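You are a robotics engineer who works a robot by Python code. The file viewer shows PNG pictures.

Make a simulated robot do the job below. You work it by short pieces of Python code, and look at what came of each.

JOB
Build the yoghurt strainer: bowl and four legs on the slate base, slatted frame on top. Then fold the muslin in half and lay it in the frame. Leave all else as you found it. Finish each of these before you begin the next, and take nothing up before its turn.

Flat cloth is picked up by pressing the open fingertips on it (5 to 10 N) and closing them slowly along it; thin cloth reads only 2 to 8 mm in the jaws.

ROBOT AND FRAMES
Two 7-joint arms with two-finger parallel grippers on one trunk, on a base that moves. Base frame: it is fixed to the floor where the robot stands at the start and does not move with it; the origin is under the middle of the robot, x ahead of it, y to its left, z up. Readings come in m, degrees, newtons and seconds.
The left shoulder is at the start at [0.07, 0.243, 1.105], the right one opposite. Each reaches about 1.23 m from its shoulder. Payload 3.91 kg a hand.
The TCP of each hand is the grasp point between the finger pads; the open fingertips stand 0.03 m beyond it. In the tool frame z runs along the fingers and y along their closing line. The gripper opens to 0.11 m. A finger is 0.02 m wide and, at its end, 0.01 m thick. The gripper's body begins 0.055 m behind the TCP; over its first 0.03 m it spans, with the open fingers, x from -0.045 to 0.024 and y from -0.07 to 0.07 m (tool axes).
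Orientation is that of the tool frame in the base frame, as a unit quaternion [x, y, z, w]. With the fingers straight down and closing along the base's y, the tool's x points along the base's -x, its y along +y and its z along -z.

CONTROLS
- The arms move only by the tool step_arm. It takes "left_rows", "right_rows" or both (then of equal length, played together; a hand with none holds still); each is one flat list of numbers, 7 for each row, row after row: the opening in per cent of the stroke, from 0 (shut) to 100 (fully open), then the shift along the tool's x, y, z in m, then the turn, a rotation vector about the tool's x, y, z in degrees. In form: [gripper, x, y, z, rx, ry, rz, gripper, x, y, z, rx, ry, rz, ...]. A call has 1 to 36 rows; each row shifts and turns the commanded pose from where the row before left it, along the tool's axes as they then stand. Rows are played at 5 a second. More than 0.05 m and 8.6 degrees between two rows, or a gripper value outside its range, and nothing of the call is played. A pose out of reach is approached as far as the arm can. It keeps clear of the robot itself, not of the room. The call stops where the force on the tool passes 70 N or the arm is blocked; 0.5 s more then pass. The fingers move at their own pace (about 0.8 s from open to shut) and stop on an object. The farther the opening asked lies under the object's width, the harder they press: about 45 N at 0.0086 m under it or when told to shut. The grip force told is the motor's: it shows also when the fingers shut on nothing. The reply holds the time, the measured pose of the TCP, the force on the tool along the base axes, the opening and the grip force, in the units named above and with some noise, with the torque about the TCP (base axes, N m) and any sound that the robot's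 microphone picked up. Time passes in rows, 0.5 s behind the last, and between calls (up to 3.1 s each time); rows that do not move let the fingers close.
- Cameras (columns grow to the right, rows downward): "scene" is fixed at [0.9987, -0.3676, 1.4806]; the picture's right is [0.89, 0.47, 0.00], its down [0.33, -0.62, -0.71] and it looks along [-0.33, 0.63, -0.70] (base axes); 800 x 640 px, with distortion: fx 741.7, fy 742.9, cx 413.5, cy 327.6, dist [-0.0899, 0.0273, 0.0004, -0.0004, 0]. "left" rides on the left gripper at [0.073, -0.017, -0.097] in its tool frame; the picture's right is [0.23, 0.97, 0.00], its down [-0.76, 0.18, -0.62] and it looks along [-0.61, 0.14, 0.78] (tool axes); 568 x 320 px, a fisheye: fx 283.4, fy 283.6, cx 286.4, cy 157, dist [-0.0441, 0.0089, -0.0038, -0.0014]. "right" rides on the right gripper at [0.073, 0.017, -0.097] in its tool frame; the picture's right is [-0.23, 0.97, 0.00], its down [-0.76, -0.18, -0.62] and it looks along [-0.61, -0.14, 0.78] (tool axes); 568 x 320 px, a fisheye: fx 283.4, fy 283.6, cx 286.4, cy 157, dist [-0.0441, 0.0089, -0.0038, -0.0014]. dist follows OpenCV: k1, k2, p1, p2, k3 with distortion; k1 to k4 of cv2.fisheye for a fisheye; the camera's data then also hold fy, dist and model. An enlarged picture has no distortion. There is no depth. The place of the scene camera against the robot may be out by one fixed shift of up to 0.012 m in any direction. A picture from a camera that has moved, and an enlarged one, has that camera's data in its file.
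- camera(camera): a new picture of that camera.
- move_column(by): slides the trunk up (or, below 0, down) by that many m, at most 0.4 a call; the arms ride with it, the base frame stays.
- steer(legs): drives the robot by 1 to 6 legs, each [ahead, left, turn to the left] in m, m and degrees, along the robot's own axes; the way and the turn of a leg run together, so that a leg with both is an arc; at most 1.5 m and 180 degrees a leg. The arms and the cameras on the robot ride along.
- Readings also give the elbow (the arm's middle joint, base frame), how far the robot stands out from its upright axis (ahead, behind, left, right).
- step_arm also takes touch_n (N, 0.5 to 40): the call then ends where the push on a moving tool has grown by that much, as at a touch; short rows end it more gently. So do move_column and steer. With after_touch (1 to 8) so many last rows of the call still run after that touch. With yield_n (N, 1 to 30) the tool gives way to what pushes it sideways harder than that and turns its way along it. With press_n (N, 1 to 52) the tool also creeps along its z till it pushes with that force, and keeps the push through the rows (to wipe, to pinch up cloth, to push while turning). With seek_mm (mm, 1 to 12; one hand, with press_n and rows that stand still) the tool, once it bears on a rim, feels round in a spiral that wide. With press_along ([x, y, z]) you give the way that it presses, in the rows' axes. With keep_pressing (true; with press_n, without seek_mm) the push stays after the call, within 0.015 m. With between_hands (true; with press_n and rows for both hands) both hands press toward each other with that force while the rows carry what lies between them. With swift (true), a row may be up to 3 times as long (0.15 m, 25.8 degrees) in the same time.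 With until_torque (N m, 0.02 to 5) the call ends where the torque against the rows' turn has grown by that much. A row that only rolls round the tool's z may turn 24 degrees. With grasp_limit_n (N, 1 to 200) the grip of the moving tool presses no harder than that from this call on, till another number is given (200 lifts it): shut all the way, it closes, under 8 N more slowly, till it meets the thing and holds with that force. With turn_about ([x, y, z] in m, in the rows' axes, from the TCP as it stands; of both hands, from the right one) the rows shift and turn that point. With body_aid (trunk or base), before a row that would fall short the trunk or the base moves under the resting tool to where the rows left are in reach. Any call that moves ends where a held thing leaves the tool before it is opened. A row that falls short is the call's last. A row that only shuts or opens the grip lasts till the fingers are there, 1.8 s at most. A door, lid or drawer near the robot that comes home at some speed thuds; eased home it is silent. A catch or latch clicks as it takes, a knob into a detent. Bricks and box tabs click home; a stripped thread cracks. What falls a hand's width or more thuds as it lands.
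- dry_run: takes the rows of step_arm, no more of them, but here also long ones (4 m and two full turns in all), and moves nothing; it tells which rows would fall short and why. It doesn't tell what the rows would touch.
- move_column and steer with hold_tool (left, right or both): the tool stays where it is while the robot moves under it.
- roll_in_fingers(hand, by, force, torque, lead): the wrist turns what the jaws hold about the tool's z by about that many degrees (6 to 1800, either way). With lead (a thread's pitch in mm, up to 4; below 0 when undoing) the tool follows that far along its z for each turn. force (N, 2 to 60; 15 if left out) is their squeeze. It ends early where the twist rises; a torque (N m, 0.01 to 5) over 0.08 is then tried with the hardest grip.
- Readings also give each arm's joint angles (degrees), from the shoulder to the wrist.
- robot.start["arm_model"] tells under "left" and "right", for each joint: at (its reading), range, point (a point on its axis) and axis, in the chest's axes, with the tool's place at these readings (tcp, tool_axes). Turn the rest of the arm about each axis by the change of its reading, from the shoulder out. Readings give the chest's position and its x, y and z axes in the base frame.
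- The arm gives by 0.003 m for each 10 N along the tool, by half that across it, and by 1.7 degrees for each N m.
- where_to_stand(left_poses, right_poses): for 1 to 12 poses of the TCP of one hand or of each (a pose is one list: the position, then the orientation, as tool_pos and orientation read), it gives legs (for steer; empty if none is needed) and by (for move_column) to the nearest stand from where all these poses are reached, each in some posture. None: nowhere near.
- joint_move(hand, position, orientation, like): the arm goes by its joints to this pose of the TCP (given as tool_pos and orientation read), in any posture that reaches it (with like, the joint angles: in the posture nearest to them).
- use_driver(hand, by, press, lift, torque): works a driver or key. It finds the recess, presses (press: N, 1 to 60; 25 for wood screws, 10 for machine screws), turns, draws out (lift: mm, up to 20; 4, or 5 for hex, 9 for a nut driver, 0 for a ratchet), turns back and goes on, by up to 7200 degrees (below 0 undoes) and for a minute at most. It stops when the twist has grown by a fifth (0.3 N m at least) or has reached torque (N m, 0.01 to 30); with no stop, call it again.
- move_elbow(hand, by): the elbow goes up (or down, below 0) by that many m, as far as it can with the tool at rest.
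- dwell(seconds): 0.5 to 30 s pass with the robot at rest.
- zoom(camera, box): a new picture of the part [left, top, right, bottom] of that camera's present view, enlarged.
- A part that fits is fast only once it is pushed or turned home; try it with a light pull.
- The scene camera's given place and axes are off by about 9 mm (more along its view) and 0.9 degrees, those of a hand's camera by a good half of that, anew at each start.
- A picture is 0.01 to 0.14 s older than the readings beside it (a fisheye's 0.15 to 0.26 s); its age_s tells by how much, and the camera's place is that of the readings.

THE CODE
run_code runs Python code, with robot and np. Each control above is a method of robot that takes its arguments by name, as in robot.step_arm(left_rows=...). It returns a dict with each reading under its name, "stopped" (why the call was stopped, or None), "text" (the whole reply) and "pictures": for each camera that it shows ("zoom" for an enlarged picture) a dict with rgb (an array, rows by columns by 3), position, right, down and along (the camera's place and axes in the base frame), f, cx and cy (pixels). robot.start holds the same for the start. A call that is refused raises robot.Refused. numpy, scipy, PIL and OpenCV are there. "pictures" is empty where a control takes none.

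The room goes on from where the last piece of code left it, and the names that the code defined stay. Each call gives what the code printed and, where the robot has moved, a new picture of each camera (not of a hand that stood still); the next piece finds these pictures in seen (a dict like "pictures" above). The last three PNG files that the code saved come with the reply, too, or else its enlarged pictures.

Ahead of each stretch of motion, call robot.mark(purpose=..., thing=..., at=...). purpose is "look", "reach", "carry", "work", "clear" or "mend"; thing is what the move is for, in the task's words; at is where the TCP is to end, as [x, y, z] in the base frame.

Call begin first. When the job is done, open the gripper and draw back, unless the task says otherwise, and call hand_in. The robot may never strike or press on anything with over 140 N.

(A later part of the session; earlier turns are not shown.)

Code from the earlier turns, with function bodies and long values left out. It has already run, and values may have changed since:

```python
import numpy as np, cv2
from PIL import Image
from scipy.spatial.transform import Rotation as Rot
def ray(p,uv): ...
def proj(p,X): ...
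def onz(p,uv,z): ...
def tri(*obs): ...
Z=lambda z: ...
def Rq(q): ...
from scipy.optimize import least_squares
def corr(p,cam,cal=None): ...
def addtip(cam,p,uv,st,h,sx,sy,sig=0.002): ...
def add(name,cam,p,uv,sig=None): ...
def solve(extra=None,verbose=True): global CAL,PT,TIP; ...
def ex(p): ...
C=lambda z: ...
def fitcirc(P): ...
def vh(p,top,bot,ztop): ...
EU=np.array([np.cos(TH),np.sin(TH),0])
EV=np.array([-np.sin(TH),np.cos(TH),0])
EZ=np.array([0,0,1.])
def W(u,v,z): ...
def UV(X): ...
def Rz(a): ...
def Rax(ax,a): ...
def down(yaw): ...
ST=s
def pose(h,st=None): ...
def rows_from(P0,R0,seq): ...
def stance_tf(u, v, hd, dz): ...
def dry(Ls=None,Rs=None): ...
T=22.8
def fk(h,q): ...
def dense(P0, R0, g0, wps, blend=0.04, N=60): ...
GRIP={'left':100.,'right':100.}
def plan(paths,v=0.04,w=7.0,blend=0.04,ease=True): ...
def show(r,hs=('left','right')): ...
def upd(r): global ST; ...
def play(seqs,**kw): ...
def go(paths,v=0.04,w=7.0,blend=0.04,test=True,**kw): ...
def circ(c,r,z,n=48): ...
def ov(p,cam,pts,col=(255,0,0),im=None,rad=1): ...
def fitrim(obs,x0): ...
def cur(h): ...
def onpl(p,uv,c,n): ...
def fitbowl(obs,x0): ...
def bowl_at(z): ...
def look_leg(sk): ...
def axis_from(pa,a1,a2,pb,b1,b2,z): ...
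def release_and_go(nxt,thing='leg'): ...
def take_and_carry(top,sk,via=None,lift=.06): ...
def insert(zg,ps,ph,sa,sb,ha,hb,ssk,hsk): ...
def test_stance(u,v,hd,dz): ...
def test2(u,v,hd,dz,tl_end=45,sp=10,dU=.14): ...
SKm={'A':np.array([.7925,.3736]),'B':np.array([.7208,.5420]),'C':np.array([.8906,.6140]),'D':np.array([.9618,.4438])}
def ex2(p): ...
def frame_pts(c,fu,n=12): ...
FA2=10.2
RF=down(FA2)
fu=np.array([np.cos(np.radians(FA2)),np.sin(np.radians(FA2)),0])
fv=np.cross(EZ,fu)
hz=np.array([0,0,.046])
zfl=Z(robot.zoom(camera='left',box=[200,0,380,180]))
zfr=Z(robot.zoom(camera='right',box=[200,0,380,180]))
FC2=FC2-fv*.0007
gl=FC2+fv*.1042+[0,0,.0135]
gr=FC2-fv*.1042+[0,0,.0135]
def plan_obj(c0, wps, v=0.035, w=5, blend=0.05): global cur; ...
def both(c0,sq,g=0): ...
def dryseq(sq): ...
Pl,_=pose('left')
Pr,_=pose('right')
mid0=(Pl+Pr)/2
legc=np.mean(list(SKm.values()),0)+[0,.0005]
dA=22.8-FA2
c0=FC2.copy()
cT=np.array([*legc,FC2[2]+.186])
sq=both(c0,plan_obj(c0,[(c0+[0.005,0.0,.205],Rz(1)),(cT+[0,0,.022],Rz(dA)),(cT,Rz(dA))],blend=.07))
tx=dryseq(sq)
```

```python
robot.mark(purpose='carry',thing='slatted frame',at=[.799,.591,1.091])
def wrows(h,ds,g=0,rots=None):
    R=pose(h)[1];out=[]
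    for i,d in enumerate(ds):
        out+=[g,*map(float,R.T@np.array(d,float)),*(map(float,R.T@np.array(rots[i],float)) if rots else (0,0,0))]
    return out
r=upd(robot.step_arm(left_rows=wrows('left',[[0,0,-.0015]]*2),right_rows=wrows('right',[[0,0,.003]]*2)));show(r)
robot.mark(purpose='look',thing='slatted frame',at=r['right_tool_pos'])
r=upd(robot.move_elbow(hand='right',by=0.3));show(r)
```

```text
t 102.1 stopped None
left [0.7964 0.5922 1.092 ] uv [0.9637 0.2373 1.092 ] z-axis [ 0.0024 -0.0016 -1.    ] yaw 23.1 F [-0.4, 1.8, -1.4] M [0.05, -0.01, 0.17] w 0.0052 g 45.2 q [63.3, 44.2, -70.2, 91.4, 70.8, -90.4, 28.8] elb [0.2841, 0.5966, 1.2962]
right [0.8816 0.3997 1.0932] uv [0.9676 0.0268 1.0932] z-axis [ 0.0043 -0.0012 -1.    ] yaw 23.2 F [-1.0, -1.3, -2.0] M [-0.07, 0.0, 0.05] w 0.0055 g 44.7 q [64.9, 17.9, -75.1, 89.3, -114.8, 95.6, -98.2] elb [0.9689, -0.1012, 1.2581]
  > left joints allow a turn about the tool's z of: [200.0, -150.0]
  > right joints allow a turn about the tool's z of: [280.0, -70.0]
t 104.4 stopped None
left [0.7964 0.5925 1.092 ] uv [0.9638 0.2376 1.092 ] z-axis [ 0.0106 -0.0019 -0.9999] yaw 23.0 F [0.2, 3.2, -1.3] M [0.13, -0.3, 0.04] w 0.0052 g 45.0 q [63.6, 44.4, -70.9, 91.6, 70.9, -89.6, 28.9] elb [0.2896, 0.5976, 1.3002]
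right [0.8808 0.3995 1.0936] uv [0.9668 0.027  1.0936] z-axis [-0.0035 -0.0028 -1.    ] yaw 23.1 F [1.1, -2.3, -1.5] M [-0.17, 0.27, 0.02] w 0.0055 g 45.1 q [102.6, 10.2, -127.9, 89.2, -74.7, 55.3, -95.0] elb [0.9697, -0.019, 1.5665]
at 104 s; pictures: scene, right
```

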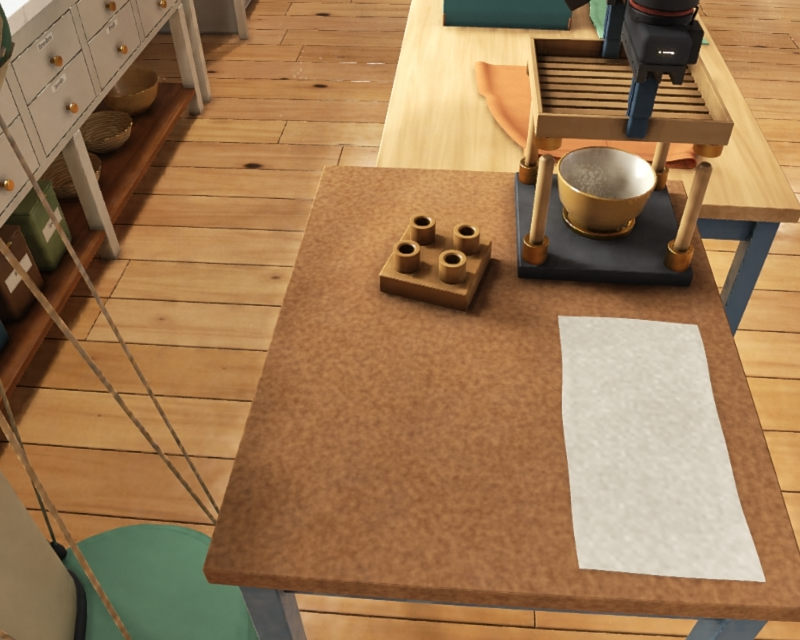

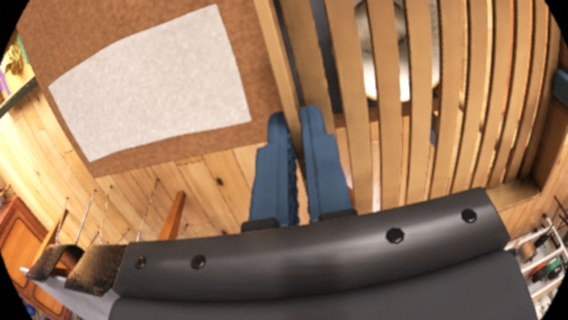

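```python
zA=Z(robot.zoom(camera='scene',box=[515,20,745,200]))
zB=Z(robot.zoom(camera='scene',box=[505,95,605,175]))
zC=Z(robot.zoom(camera='scene',box=[655,105,755,185]))
```

```text
at 104 s; pictures: 149_zoom.png, 150_zoom.png, 151_zoom.png
```

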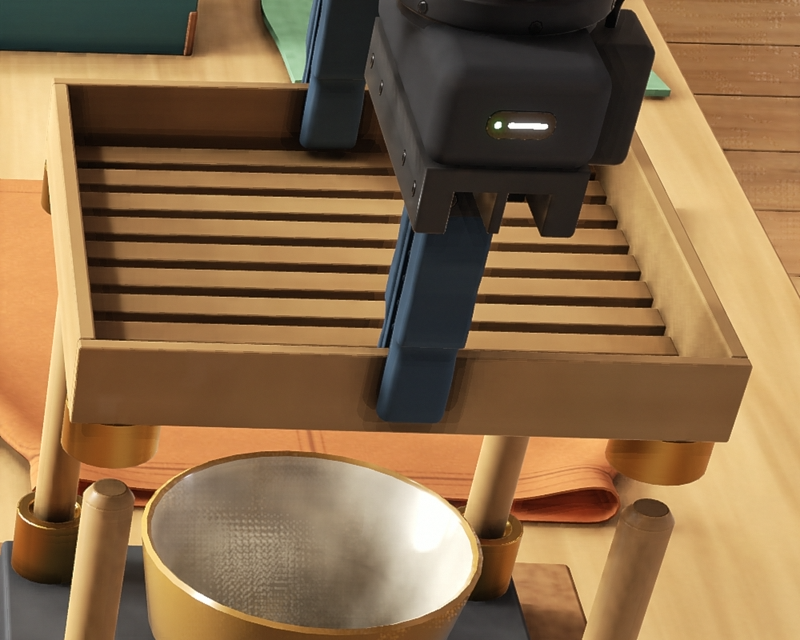

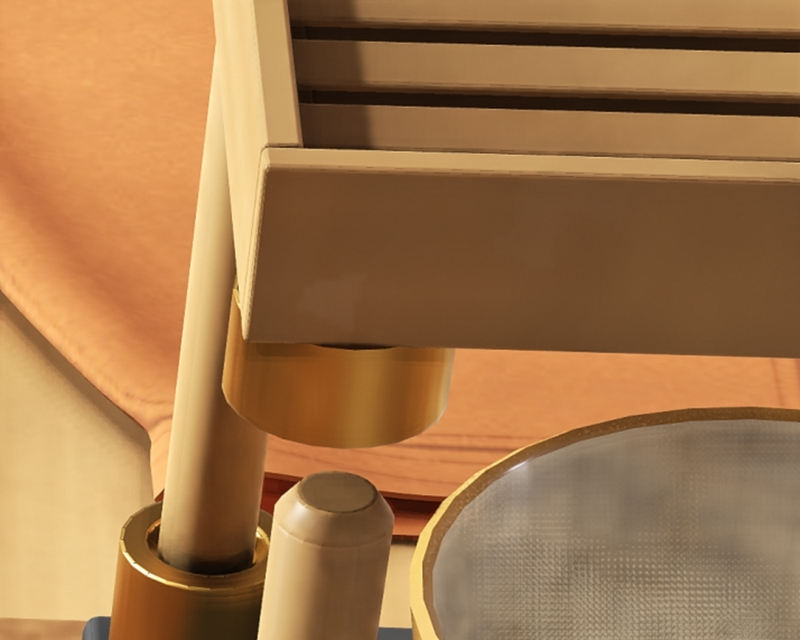

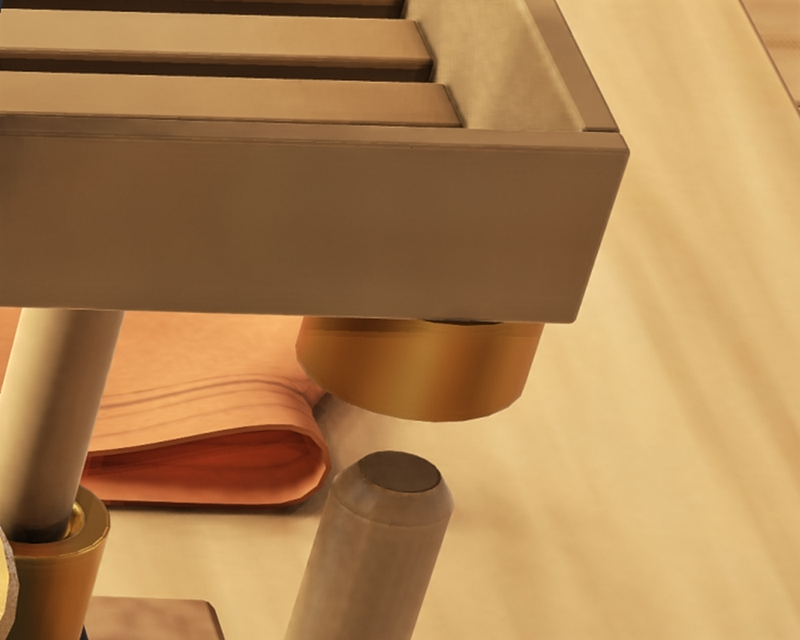

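```python
cA,cB,cC=[corr(p,'scene') for p in(zA,zB,zC)]
Pl,_=pose('left');Pr,_=pose('right');lift=(Pl[2]+Pr[2])/2-mid0[2];ztop=.8914+lift;print('ztop',ztop)
for zt_leg in(1.018,1.02):print('legs',zt_leg,UV(onz(cB,(337,492),zt_leg)),UV(onz(cC,(399,472),zt_leg)))
print('sockets',[UV([*v,0])[:2] for v in SKm.values()])
print('corners',UV(onz(cB,(262,166),ztop)),UV(onz(cC,(629,150),ztop)),UV(onz(cA,(53,80),ztop)))
zc_=.849+lift
for p,us in((cB,[(222,392),(238,415),(265,432),(310,445),(350,448),(400,442),(432,428),(448,407)]),(cC,[(296,356),(310,380),(345,404),(390,418),(435,422),(490,415),(520,397)])):
    c,r_,e=fitcirc([onz(p,u,zc_) for u in us]);print('cup',UV([*c,zc_]),r_,e)
print('by hands: centre',UV((Pl+Pr)/2+Rz(dA)@(FC2-mid0)),'angle',FA2+np.degrees(np.arctan2(*(Pl-Pr)[1::-1]))-90-10.312,'target',UV([*legc,0]))
def pnp(obs,x0):
    def res(x):
        Rr=Rot.from_rotvec(x[3:]).as_matrix()@Rz(22.8)
        return np.concatenate([(proj(p,x[:3]+Rr@np.array(X))[0]-u)*3000/p['f'] for p,u,X in obs]+[[(x[2]-ztop)*3000]])
    o=least_squares(res,x0,x_scale=.001);return o.x,o.fun
h=.1072
x,f_=pnp([(cB,(262,166),(-h,-h,0)),(cC,(629,150),(h,-h,0)),(cA,(53,80),(-h,h,0)),(cB,(248,342),(-h,-h,-.028)),(cC,(575,322),(h,-h,-.028))],[*legc,ztop,0,0,0])
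print(UV(x[:3]),np.degrees(UV(x[3:])),f_)
```

```text
ztop 1.0785
legs 1.018 [0.8761 0.0412 1.018 ] [1.0611 0.042  1.018 ]
legs 1.02 [0.8757 0.0378 1.02  ] [1.0599 0.0387 1.02  ]
sockets [array([0.8754, 0.0373]), array([0.8745, 0.2203]), array([1.0589, 0.2209]), array([1.0586, 0.0364])]
corners [0.8573 0.0261 1.0785] [1.0745 0.0304 1.0785] [0.8564 0.2386 1.0785]
cup [0.8734 0.0398 1.0361] 0.01682094675849155 8.761982049391409e-05
cup [1.0576 0.0423 1.0361] 0.016483692710426746 0.00020694941646757608
by hands: centre [0.9642 0.1317 1.0785] angle 23.508032980357 target [0.9671 0.1292 0.    ]
[0.9647 0.1329 1.0794] [-0.3931 -0.5096  0.3059] [ 3.1652 -0.4287 -1.0727 -1.3672  1.2386  1.3288 -0.4706  1.318  -2.6727
  0.9563  2.6538]
at 104 s; pictures: none, as the robot has not moved
```

```python
c0=(Pl+Pr)/2;dd=W(.0025,-.0028,0);Rr=Rz(-.45)
seq=[(c0+dd*.6-[0,0,.003],Rz(-.27)),(c0+dd-[0,0,.007],Rr)]+[(c0+dd-[0,0,z],Rr) for z in np.arange(.011,.042,.004)]
sq=both(c0,seq)
robot.mark(purpose='carry',thing='slatted frame',at=(Pl+dd-[0,0,.03]).tolist())
r=play(sq,touch_n=7)
print('sunk',Pl[2]-r['left_tool_pos'][2],Pr[2]-r['right_tool_pos'][2])
zA=Z(robot.zoom(camera='scene',box=[505,40,745,230]))
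```

```text
t 107.0 stopped stopped in row 10 (left hand): the force on the tool changed by as much as was asked; the commanded pose now lies on the row's line, as far along as the tool got
left [0.8013 0.5908 1.0614] uv [0.9676 0.2341 1.0614] z-axis [ 0.0043 -0.0012 -1.    ] yaw 23.0 F [0.9, -0.3, -1.8] M [0.1, -0.17, 0.12] w 0.0052 g 44.5 q [62.1, 43.4, -71.4, 89.9, 69.6, -88.2, 28.3] elb [0.2911, 0.5909, 1.2867]
right [0.8831 0.3995 1.0608] uv [0.9689 0.0261 1.0608] z-axis [ 0.002   0.0004 -1.    ] yaw 23.0 F [-1.3, 0.4, 1.1] M [0.0, 0.1, 0.12] w 0.0055 g 45.4 q [98.6, 11.2, -125.9, 88.0, -79.1, 56.3, -93.9] elb [0.977, -0.0193, 1.5322]
  > left joints allow a turn about the tool's z of: [200.0, -150.0]
  > right joints allow a turn about the tool's z of: [270.0, -70.0]
  > stopped in row 10 (left hand): the force on the tool changed by as much as was asked; the commanded pose now lies on the row's line, as far along as the tool got
sunk 0.030600000000000183 0.03279999999999994
at 107 s; pictures: scene, right, left, 153_zoom.png
```

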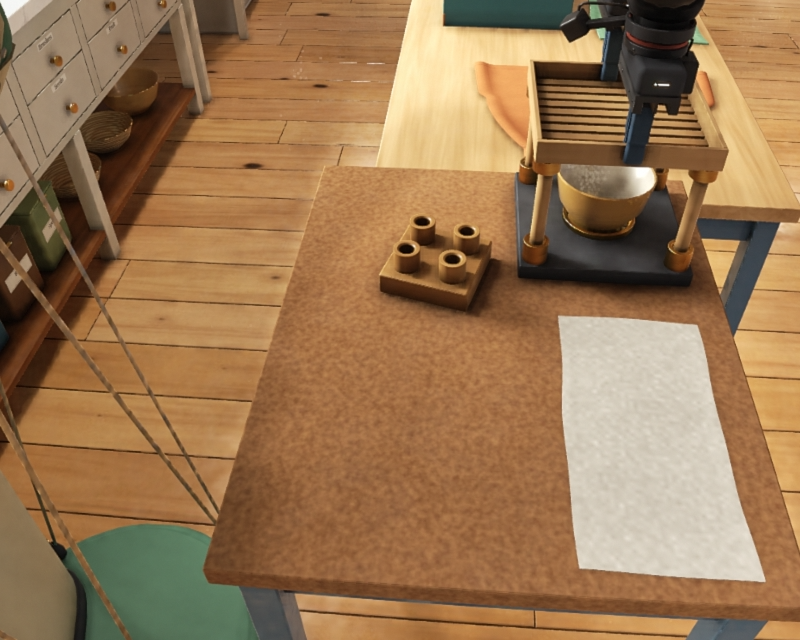

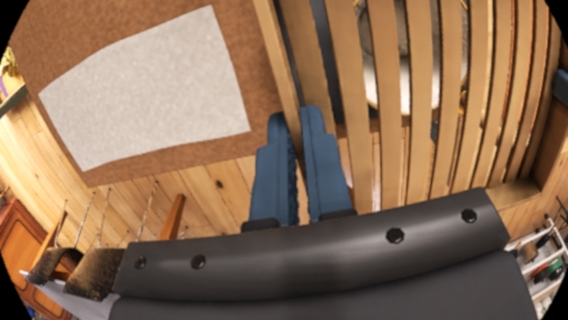

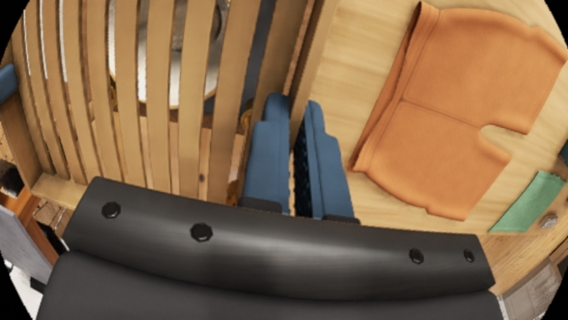

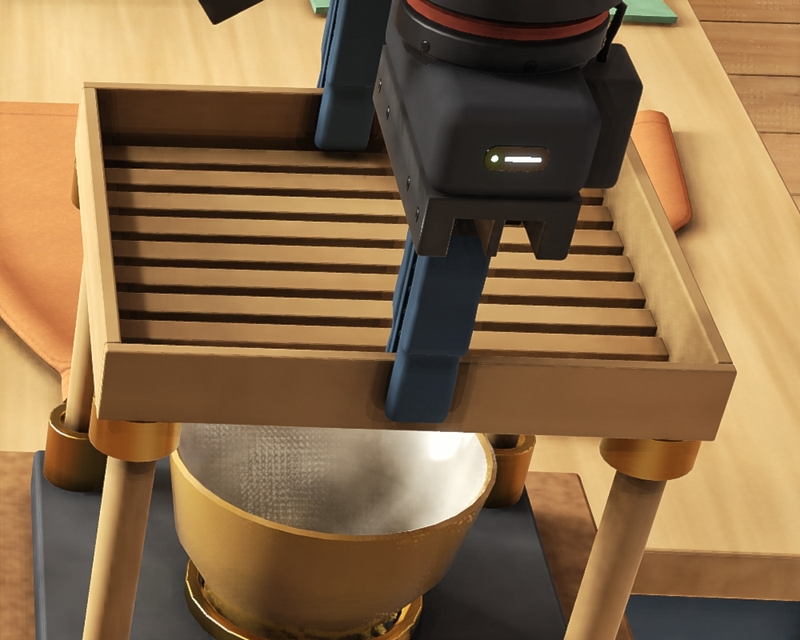

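```python
robot.mark(purpose='work',thing='slatted frame',at=r['left_tool_pos'])
zl0,zr0=r['left_tool_pos'][2],r['right_tool_pos'][2]
r=upd(robot.step_arm(left_rows=wrows('left',[[0,0,-.003]]*3+[[0,0,0]]*2),right_rows=wrows('right',[[0,0,-.0025]]*3+[[0,0,0]]*2)));show(r)
print(zl0-r['left_tool_pos'][2],zr0-r['right_tool_pos'][2])
```

```text
t 108.1 stopped None
left [0.8034 0.5927 1.0603] uv [0.9703 0.2351 1.0603] z-axis [ 0.  0. -1.] yaw 22.7 F [0.0, 1.2, 16.7] M [0.08, 0.1, 0.1] w 0.0052 g 45.1 q [62.0, 42.9, -71.4, 88.7, 69.5, -88.0, 27.4] elb [0.2953, 0.59, 1.2861]
right [0.8864 0.3982 1.0608] uv [0.9714 0.0236 1.0608] z-axis [ 0.002   0.0004 -1.    ] yaw 22.8 F [0.0, -2.2, 18.6] M [-0.14, 0.21, 0.07] w 0.0055 g 45.2 q [98.1, 11.0, -125.7, 87.0, -78.9, 56.5, -94.5] elb [0.9731, -0.0206, 1.5263]
  > left joints allow a turn about the tool's z of: [200.0, -150.0]
  > right joints allow a turn about the tool's z of: [270.0, -70.0]
0.0010999999999998789 0.0
at 108 s; pictures: scene
```

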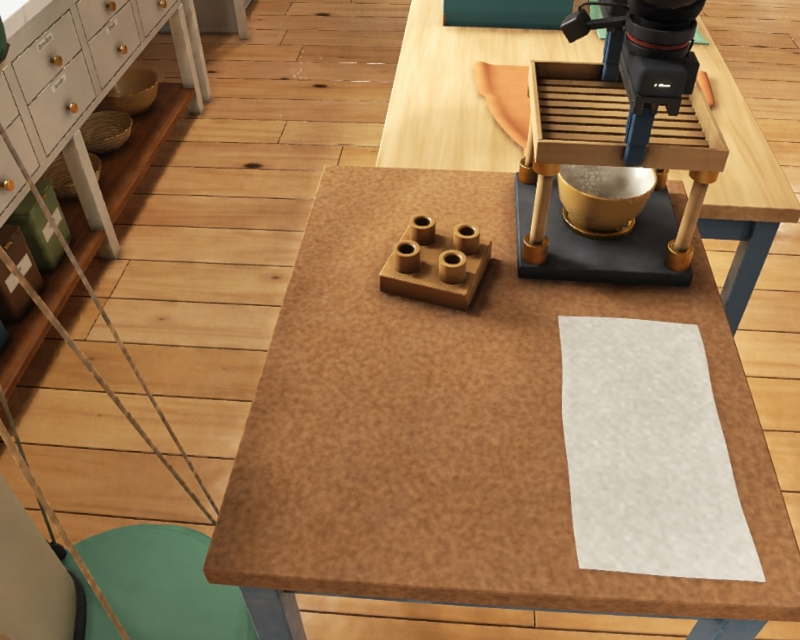

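```python
robot.mark(purpose='clear',thing='slatted frame',at=[.803,.592,1.125])
def relrows(h,items):
    R=pose(h)[1];out=[]
    for g,d in items: out+=[g,*map(float,R.T@np.array(d,float)),0,0,0]
    return out
it=[(0,[0,0,.004]),(0,[0,0,.003]),(12,[0,0,0]),(24,[0,0,0]),(28,[0,0,.003]),(30,[0,0,.015]),(30,[0,0,.025]),(30,[0,0,.018])]
r=upd(robot.step_arm(left_rows=relrows('left',it),right_rows=relrows('right',it)));show(r);GRIP['left']=GRIP['right']=30
zA=Z(robot.zoom(camera='scene',box=[495,40,755,295]))
zM=Z(robot.zoom(camera='scene',box=[480,300,800,600]))
```

```text
t 111.9 stopped None
left [0.8017 0.5886 1.119 ] uv [0.9671 0.2319 1.119 ] z-axis [ 0.0019 -0.0098 -1.    ] yaw 22.5 F [-0.6, -1.2, 0.1] M [0.01, -0.01, -0.01] w 0.0336 g 0.1 q [64.4, 43.9, -69.3, 92.0, 71.8, -92.3, 28.6] elb [0.2941, 0.5964, 1.3074]
right [0.8857 0.3957 1.1224] uv [0.9698 0.0216 1.1224] z-axis [ 0.002   0.0004 -1.    ] yaw 22.8 F [0.0, 0.5, -0.6] M [-0.03, 0.01, -0.01] w 0.0336 g 0.1 q [102.3, 12.8, -123.9, 90.5, -77.0, 59.2, -94.0] elb [0.9792, -0.0407, 1.568]
  > left joints allow a turn about the tool's z of: [200.0, -160.0]
  > right joints allow a turn about the tool's z of: [280.0, -70.0]
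at 112 s; pictures: scene, right, left, 158_zoom.png, 159_zoom.png
```

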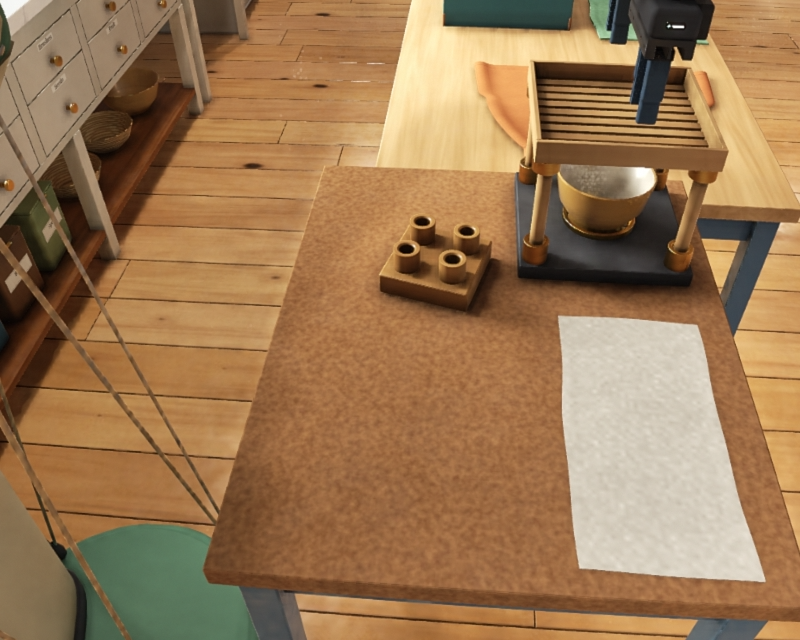

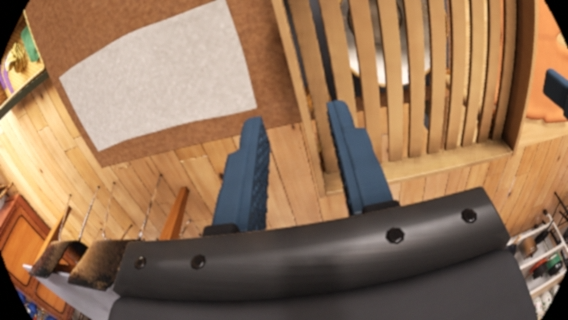

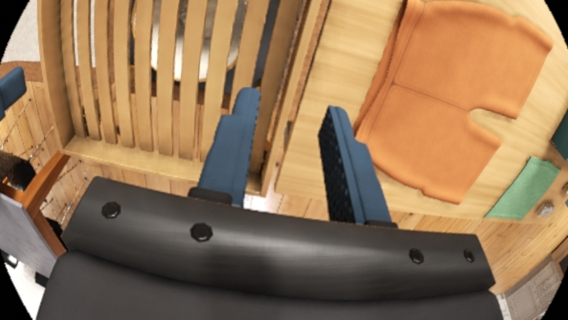

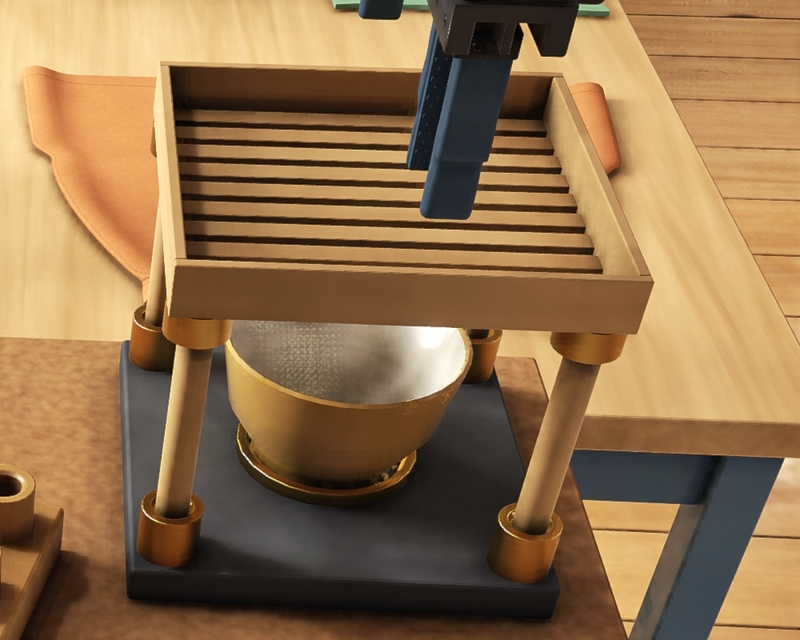

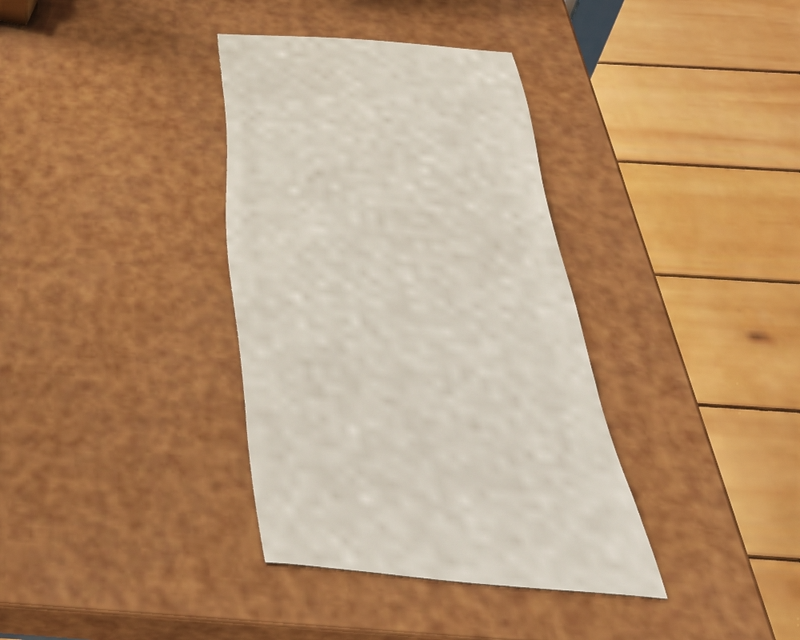

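```python
cM=corr(zM,'scene');MC=[UV(onz(cM,u,.85)) for u in((218,34),(513,53),(667,599),(265,563))];print(MC)
uL,uR,vP=.920,1.060,-.078
RLc=down(T);RRc=down(T-180)
def arm_pts(h,st=None):
    st=st or ST;P,R=pose(h,st);return P-R[:,2]*.19,np.array(st[h+'_elbow'])
def clear_frame(h):
    w_,e_=arm_pts(h);t=np.linspace(0,1,60)[:,None];pts=np.array([UV(p) for p in w_+(e_-w_)*t])
    lo=np.array([.859,.021,.85]);hi=np.array([1.076,.238,1.048])
    return round(float(np.min(np.linalg.norm(pts-np.clip(pts,lo,hi),axis=1))-.052),3),UV(e_)
robot.mark(purpose='reach',thing='muslin',at=W(uL,vP,.879).tolist())
paths={'left':[(W(.93,.16,1.125),RLc,32),(W(.895,.02,1.125),RLc,32),(W(uL-.012,vP-.008,1.11),RLc,32),(W(uL-.004,vP-.004,1.03),RLc,32)],
       'right':[(W(1.02,-.06,1.125),down(T-60),32),(W(1.06,vP-.015,1.12),down(T-125),32),(W(uR+.005,vP-.008,1.10),down(T-172),32),(W(uR+.003,vP-.004,1.03),RRc,32)]}
r=go(paths,v=.035,w=8.3,blend=.04)
if r: print(clear_frame('left'),clear_frame('right'))
```

```text
[array([ 0.9049, -0.0501,  0.85  ]), array([ 1.0763, -0.0531,  0.85  ]), array([ 1.0756, -0.391 ,  0.85  ]), array([ 0.905 , -0.3878,  0.85  ])]
t 117.9 stopped None
left [0.8758 0.2799 1.0269] uv [ 0.9158 -0.0814  1.0269] z-axis [-0.0035  0.0075 -1.    ] yaw 22.5 F [0.5, -0.8, -0.2] M [-0.02, 0.0, 0.01] w 0.0342 g 0.1 q [58.8, 25.5, -77.7, 100.3, 61.3, -92.9, 55.3] elb [0.43, 0.5171, 1.2193]
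right [1.0116 0.3374 1.0288] uv [ 1.0633 -0.081   1.0288] z-axis [ 0.0024 -0.0016 -1.    ] yaw -157.4 F [-0.7, 0.2, -0.3] M [-0.03, -0.01, 0.01] w 0.0343 g 0.0 q [94.9, 19.7, -126.0, 82.9, -80.4, 56.6, 74.5] elb [1.0143, -0.0916, 1.4971]
  > left joints allow a turn about the tool's z of: [230.0, -140.0]
  > right joints allow a turn about the tool's z of: [100.0, -240.0]
(0.119, array([0.5968, 0.3101, 1.2193])) (0.147, array([ 0.8995, -0.4775,  1.4971]))
at 118 s; pictures: scene, right, left
```

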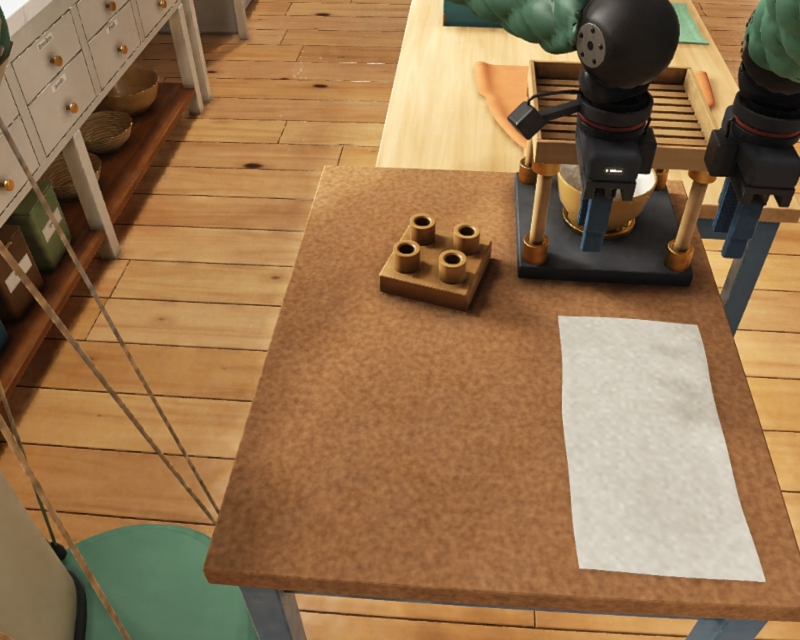

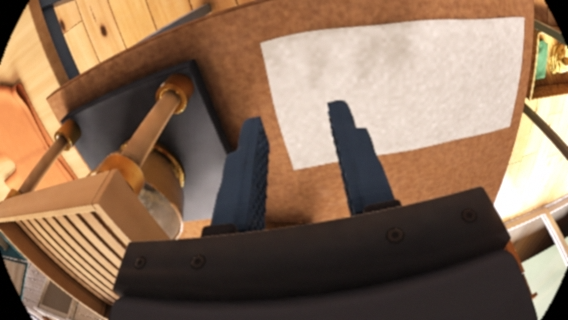

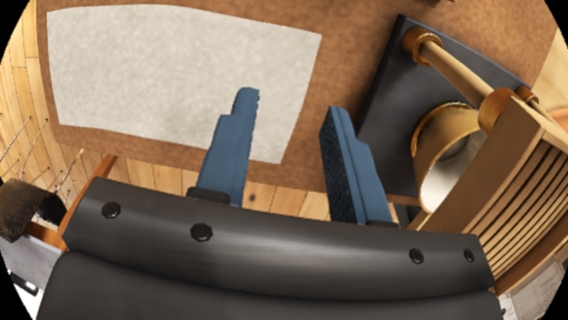

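```python
Lh,Rh=corr(seen['left'],'left'),corr(seen['right'],'right')
print('left cam',UV(onz(Lh,(322,34),.85)),UV(onz(Lh,(281,164),.85)),'right cam',UV(onz(Rh,(294,169),.85)),UV(onz(Rh,(260,43),.85)))
robot.mark(purpose='reach',thing='muslin',at=W(uL,vP,.879).tolist())
r=upd(robot.move_elbow(hand='left',by=0.3));show(r,['left']);print(clear_frame('left'))
if r['left_elbow'][2]>1.4:
    r=go({'left':[(W(uL,vP-.002,.90),RLc,32)],'right':[(W(uR,vP-.003,.90),RRc,32)]},v=.03)
    print(clear_frame('left'),clear_frame('right'))
```

```text
left cam [ 0.903  -0.0494  0.85  ] [ 1.0743 -0.0519  0.85  ] right cam [ 0.9085 -0.0493  0.85  ] [ 1.0756 -0.0521  0.85  ]
t 120.5 stopped None
left [0.8777 0.2809 1.0287] uv [ 0.918  -0.0812  1.0287] z-axis [-0.0035  0.0075 -1.    ] yaw 22.5 F [-0.7, 0.1, 0.6] M [0.02, 0.0, -0.03] w 0.0342 g 0.1 q [98.7, 16.5, -128.9, 100.5, 91.5, -53.2, 65.2] elb [0.5473, 0.5075, 1.527]
(0.148, array([0.7012, 0.2558, 1.527 ]))
t 122.5 stopped None
left [0.8779 0.2836 0.8991] uv [ 0.9192 -0.0788  0.8991] z-axis [-0.0016 -0.0024 -1.    ] yaw 23.0 F [-0.3, 0.5, 0.1] M [-0.02, -0.04, -0.01] w 0.0342 g 0.0 q [84.4, 16.6, -125.4, 91.5, 81.5, -53.3, 64.5] elb [0.543, 0.5092, 1.3991]
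right [1.0078 0.3369 0.8988] uv [ 1.0596 -0.08    0.8988] z-axis [-0.0067  0.0027 -1.    ] yaw -157.4 F [0.5, -1.4, -0.2] M [0.01, -0.01, 0.02] w 0.0343 g 0.1 q [84.0, 17.4, -124.6, 74.6, -86.1, 52.8, 73.2] elb [1.0024, -0.0767, 1.3984]
  > left joints allow a turn about the tool's z of: [230.0, -110.0]
  > right joints allow a turn about the tool's z of: [100.0, -240.0]
(0.046, array([0.6979, 0.259 , 1.3991])) (0.058, array([ 0.8944, -0.4592,  1.3984]))
at 123 s; pictures: scene, right, left
```

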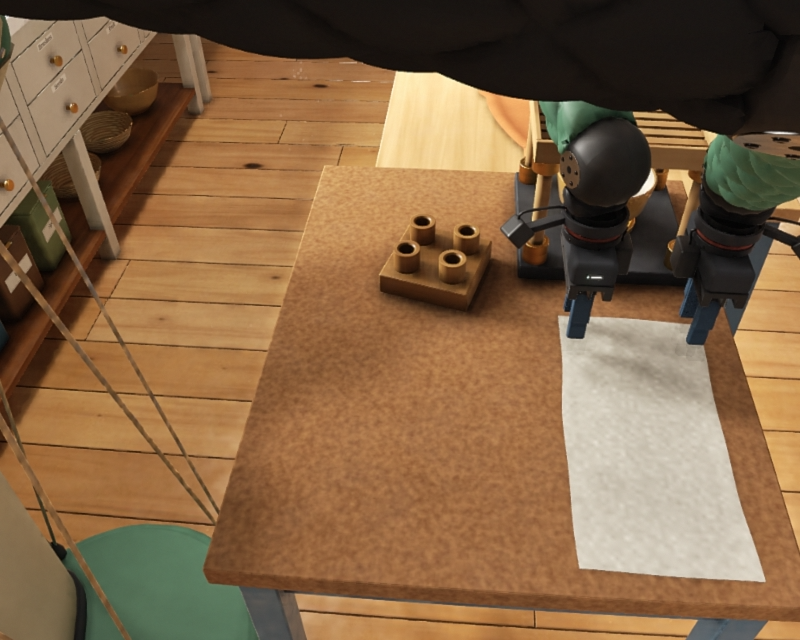

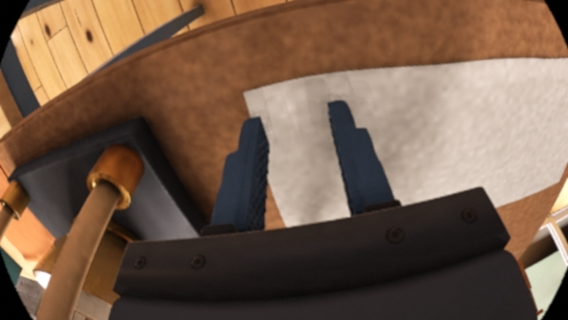

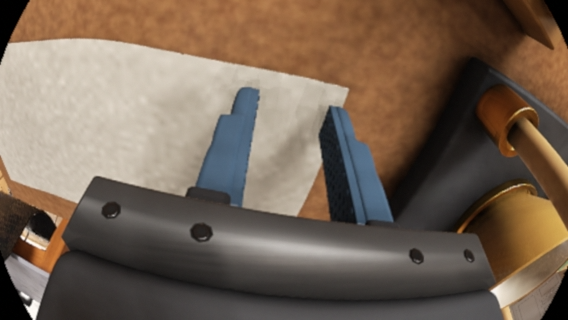

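```python
def tip_pose(h,u,v,z,tilt,splay=0):
    R=Rax(EU,tilt)@Rax(EV,-splay if h=='left' else splay)@(RLc if h=='left' else RRc)
    return W(u,v,z)-R[:,2]*.03,R
def foldtest(tl,sp=0):
    pts=[(-.076,.851,0),(-.13,.92,0),(-.2,.96,12),(-.27,.925,tl*.65),(-.33,.868,tl),(-.40,.868,tl),(-.42,.93,tl-10)]
    return dry([(*tip_pose('left',uL,v,z,t,sp*t/tl),0) for v,z,t in pts],[(*tip_pose('right',uR,v,z,t,sp*t/tl),0) for v,z,t in pts])
for tl in(45,60,70):print(tl,foldtest(tl))
zl_=Z(robot.zoom(camera='left',box=[210,30,390,210]));zr_=Z(robot.zoom(camera='right',box=[200,30,380,210]))
def foot(h,dv=0):
    P,R=pose(h);w=ST[h+'_width'];return [np.r_[(P+R@np.array([x,sy*(w/2+y),.03])+EV*dv)[:2],.85] for x in(-.01,0,.01) for y in(0,.01) for sy in(-1,1)]
Image.fromarray(np.hstack([ov(zl_,'left',foot('left'),rad=2),ov(zr_,'right',foot('right'),rad=2)])).save('a.png')
```

```text
45 left hand would fall short: row 6 (row 6: the arm would meet the robot's body; short by 0.022 m and 0.0 degrees; another posture of the arm reaches the last pose; with body_aid the robot looks for a place from which the rows are in reach)
60 left hand would fall short: row 5, 6, 7 (row 5: joint 2, 6 at its end (1 is at the shoulder); short by 0.011 m and 3.0 degrees; no clear posture reaches the last pose from here; it does with the base 0.0 m ahead and -0.1 to the left; it does with the tool turned by [-14.0, -6.0, 0.0] degrees about the base axes; with body_aid the robot looks for a place from which the rows are in reach)
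70 left hand would fall short: row 5, 6, 7 (row 5: joint 2, 6 at its end (1 is at the shoulder); short by 0.038 m and 10.0 degrees; no clear posture reaches the last pose from here; it does with the base 0.0 m ahead and -0.2 to the left; it does with the tool turned by [-28.0, -12.0, 0.0] degrees about the base axes; with body_aid the robot looks for a place from which the rows are in reach)
at 123 s; pictures: scene, a.png
```

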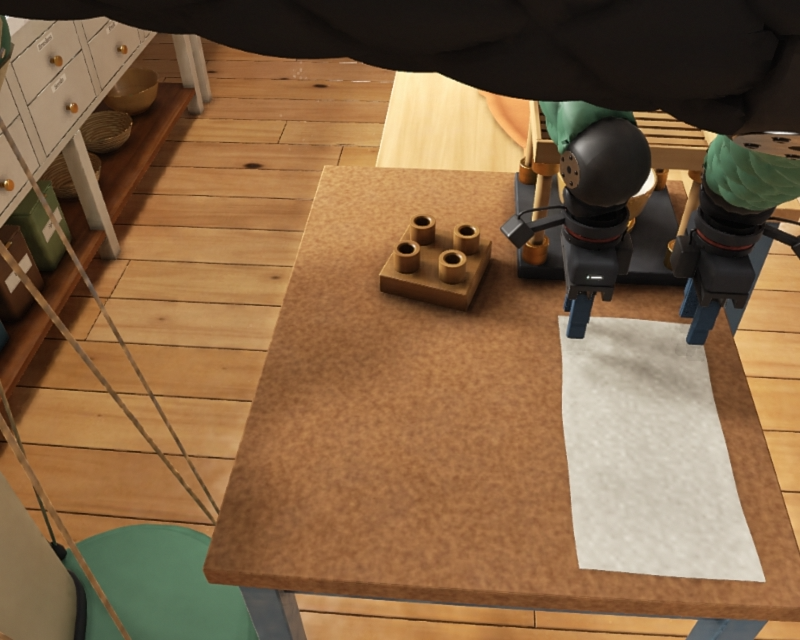

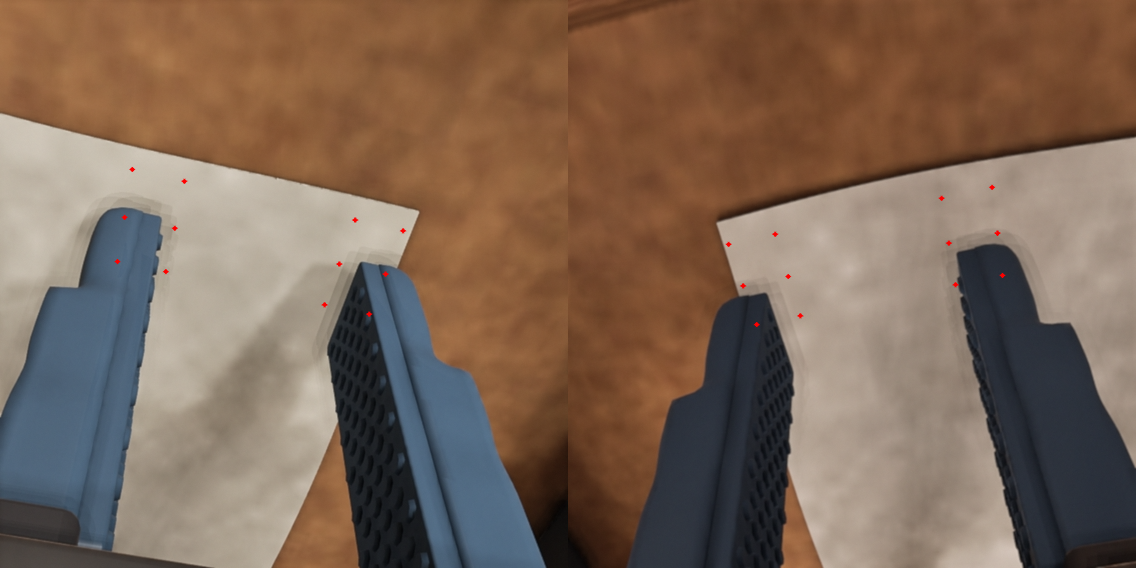

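```python
robot.mark(purpose='reach',thing='muslin',at=W(uL,-.077,.879).tolist())
r=play(plan({'left':[(W(uL,-.0772,.882),RLc,32)],'right':[(W(uR,-.0785,.882),RRc,32)]},v=.01))
robot.mark(purpose='work',thing='muslin',at=W(uL,-.077,.879).tolist())
rows=[]
for g in [32,32,32,32,29,26,23,20,17,14,11,8,5,2,0,0]: rows+=[g,0,0,0,0,0,0]
r=upd(robot.step_arm(left_rows=rows,right_rows=rows,press_n=7));show(r);GRIP['left']=GRIP['right']=0
zs_=Z(robot.zoom(camera='scene',box=[540,280,740,400]))
zl_=Z(robot.zoom(camera='left',box=[210,30,390,210]));zr_=Z(robot.zoom(camera='right',box=[200,30,380,210]))
```

```text
t 123.7 stopped None
left [0.8784 0.2834 0.8832] uv [ 0.9196 -0.0791  0.8832] z-axis [-0.0016 -0.0024 -1.    ] yaw 23.2 F [-0.1, -0.1, 0.1] M [0.01, 0.02, 0.01] w 0.0342 g 0.0 q [83.0, 16.3, -125.4, 90.1, 80.9, -52.8, 64.1] elb [0.5445, 0.506, 1.3873]
right [1.0069 0.3375 0.8831] uv [ 1.059  -0.0791  0.8831] z-axis [ 0.0043 -0.0012 -1.    ] yaw -157.4 F [-0.1, 0.1, 0.0] M [0.04, 0.0, -0.02] w 0.0343 g 0.0 q [82.8, 16.5, -125.0, 73.0, -86.7, 52.4, 73.3] elb [0.9951, -0.0712, 1.382]
  > left joints allow a turn about the tool's z of: [230.0, -110.0]
  > right joints allow a turn about the tool's z of: [100.0, -240.0]
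t 129.5 stopped None
left [0.8777 0.2839 0.8812] uv [ 0.9191 -0.0784  0.8812] z-axis [ 0.0016  0.0024 -1.    ] yaw 23.0 F [1.6, 1.0, 6.2] M [0.06, 0.0, -0.01] w 0.0067 g 27.1 q [82.7, 16.3, -125.2, 89.8, 80.6, -52.9, 64.0] elb [0.5416, 0.5044, 1.3818]
right [1.007  0.3378 0.8821] uv [ 1.0592 -0.0788  0.8821] z-axis [ 0.0024 -0.0016 -1.    ] yaw -157.3 F [-0.2, 1.0, 6.3] M [0.09, -0.03, 0.0] w 0.0018 g 44.9 q [82.3, 16.4, -124.6, 72.3, -86.6, 52.5, 72.7] elb [0.9955, -0.0712, 1.3815]
  > left joints allow a turn about the tool's z of: [230.0, -110.0]
  > right joints allow a turn about the tool's z of: [100.0, -240.0]
at 130 s; pictures: scene, right, left, 176_zoom.png, 177_zoom.png, 178_zoom.png
```

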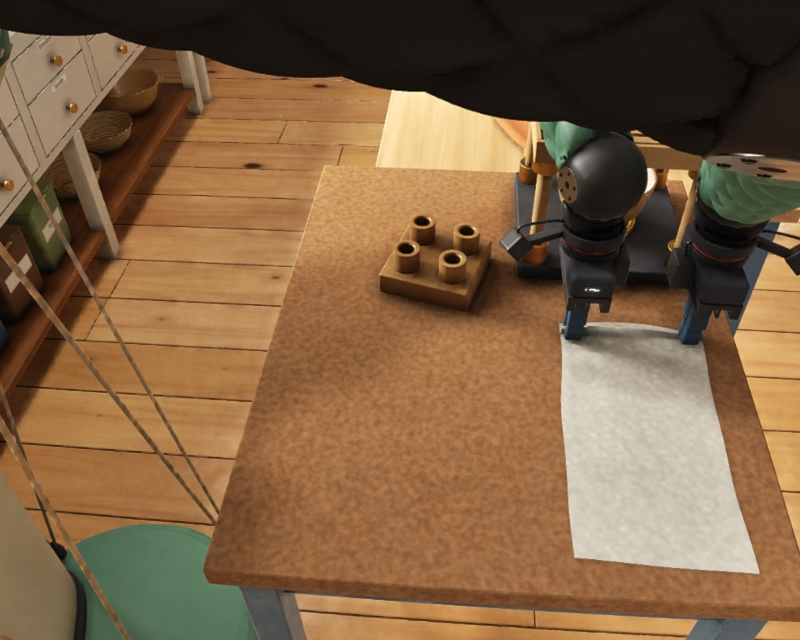

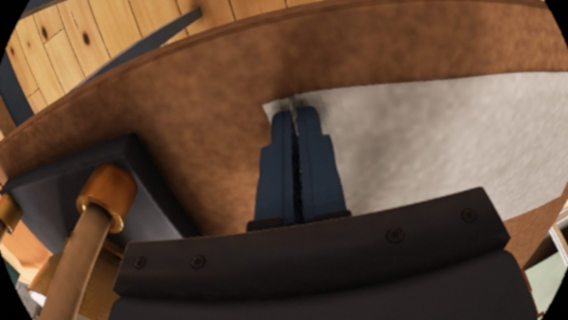

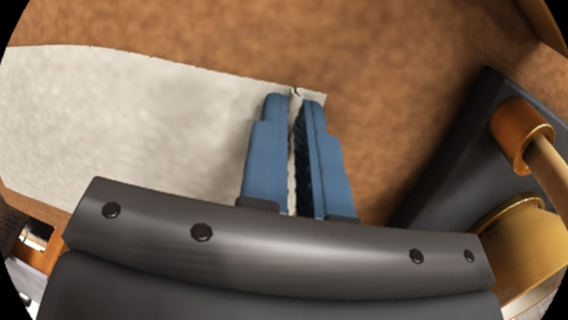

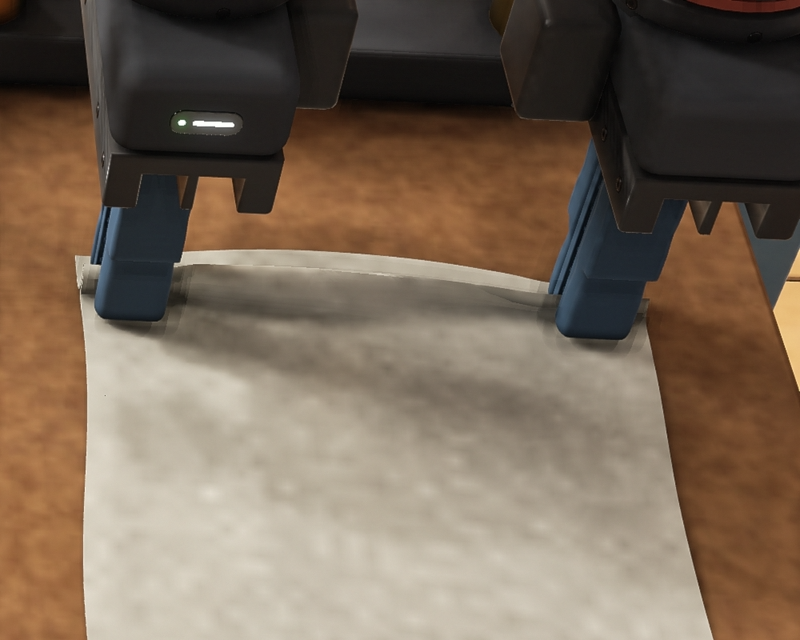

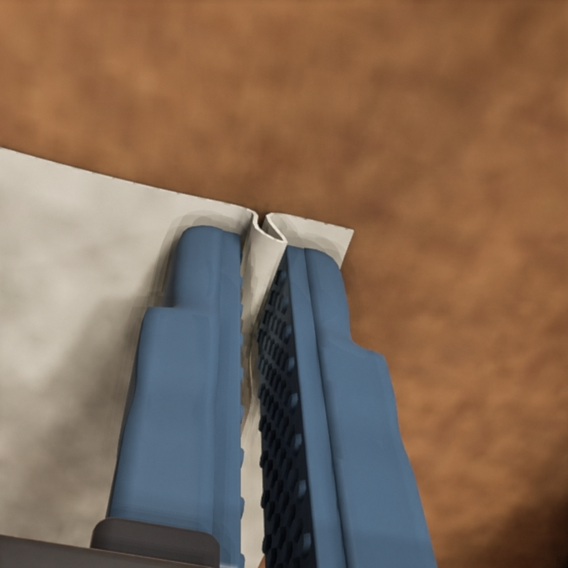

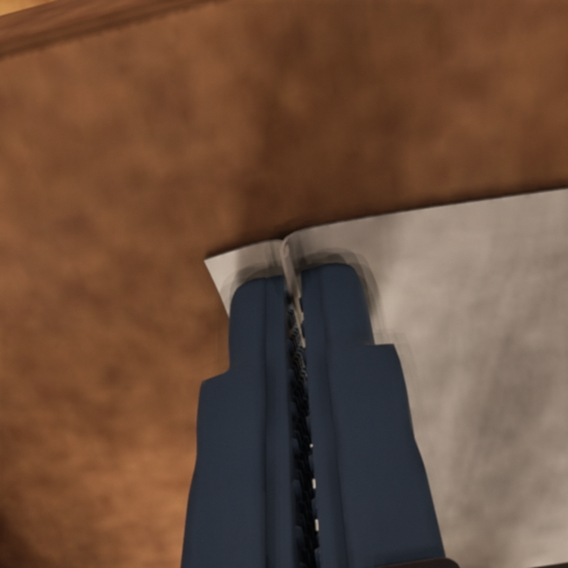

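```python
Sn=corr(seen['scene'],'scene');print([UV(onz(Sn,u,.851)) for u in((574,557),(758,572))])
def fold_paths(pts,g=0,ul=None,ur=None):
    return {'left':[(*tip_pose('left',ul or uL,v,z,t),g) for v,z,t in pts],'right':[(*tip_pose('right',ur or uR-.001,v,z,t),g) for v,z,t in pts]}
robot.mark(purpose='work',thing='muslin',at=tip_pose('left',uL,-.33,.868,45)[0].tolist())
r=go(fold_paths([(-.082,.868,0),(-.135,.925,3),(-.185,.957,10),(-.215,.957,16)]),v=.018,blend=.03)
print(clear_frame('left'),clear_frame('right'))
zs_=Z(robot.zoom(camera='scene',box=[520,330,800,600]))
zl_=Z(robot.zoom(camera='left',box=[170,0,430,200]));zr_=Z(robot.zoom(camera='right',box=[160,0,420,200]))
```

```text
[array([ 0.9007, -0.3765,  0.851 ]), array([ 1.0705, -0.3817,  0.851 ])]
t 133.2 stopped None
left [0.9351 0.1513 0.9839] uv [ 0.9207 -0.2229  0.9839] z-axis [-0.1016  0.2544 -0.9618] yaw 22.7 F [0.3, -0.4, -0.1] M [0.02, 0.0, -0.01] w 0.0066 g 26.1 q [90.1, 0.2, -123.8, 89.9, 84.8, -71.3, 76.8] elb [0.6555, 0.3962, 1.4556]
right [1.0642 0.2026 0.9827] uv [ 1.0596 -0.2256  0.9827] z-axis [-0.1033  0.2599 -0.9601] yaw -157.0 F [-1.0, 0.1, 0.9] M [-0.07, 0.0, 0.01] w 0.0018 g 45.3 q [88.3, 39.5, -121.0, 92.5, -86.0, 42.8, 64.8] elb [1.0491, -0.2745, 1.4387]
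  > left joints allow a turn about the tool's z of: [240.0, -100.0]
  > right joints allow a turn about the tool's z of: [120.0, -230.0]
(0.22, array([0.7578, 0.1112, 1.4556])) (0.27, array([ 0.8608, -0.6596,  1.4387]))
at 133 s; pictures: scene, right, left, 182_zoom.png, 183_zoom.png, 184_zoom.png
```

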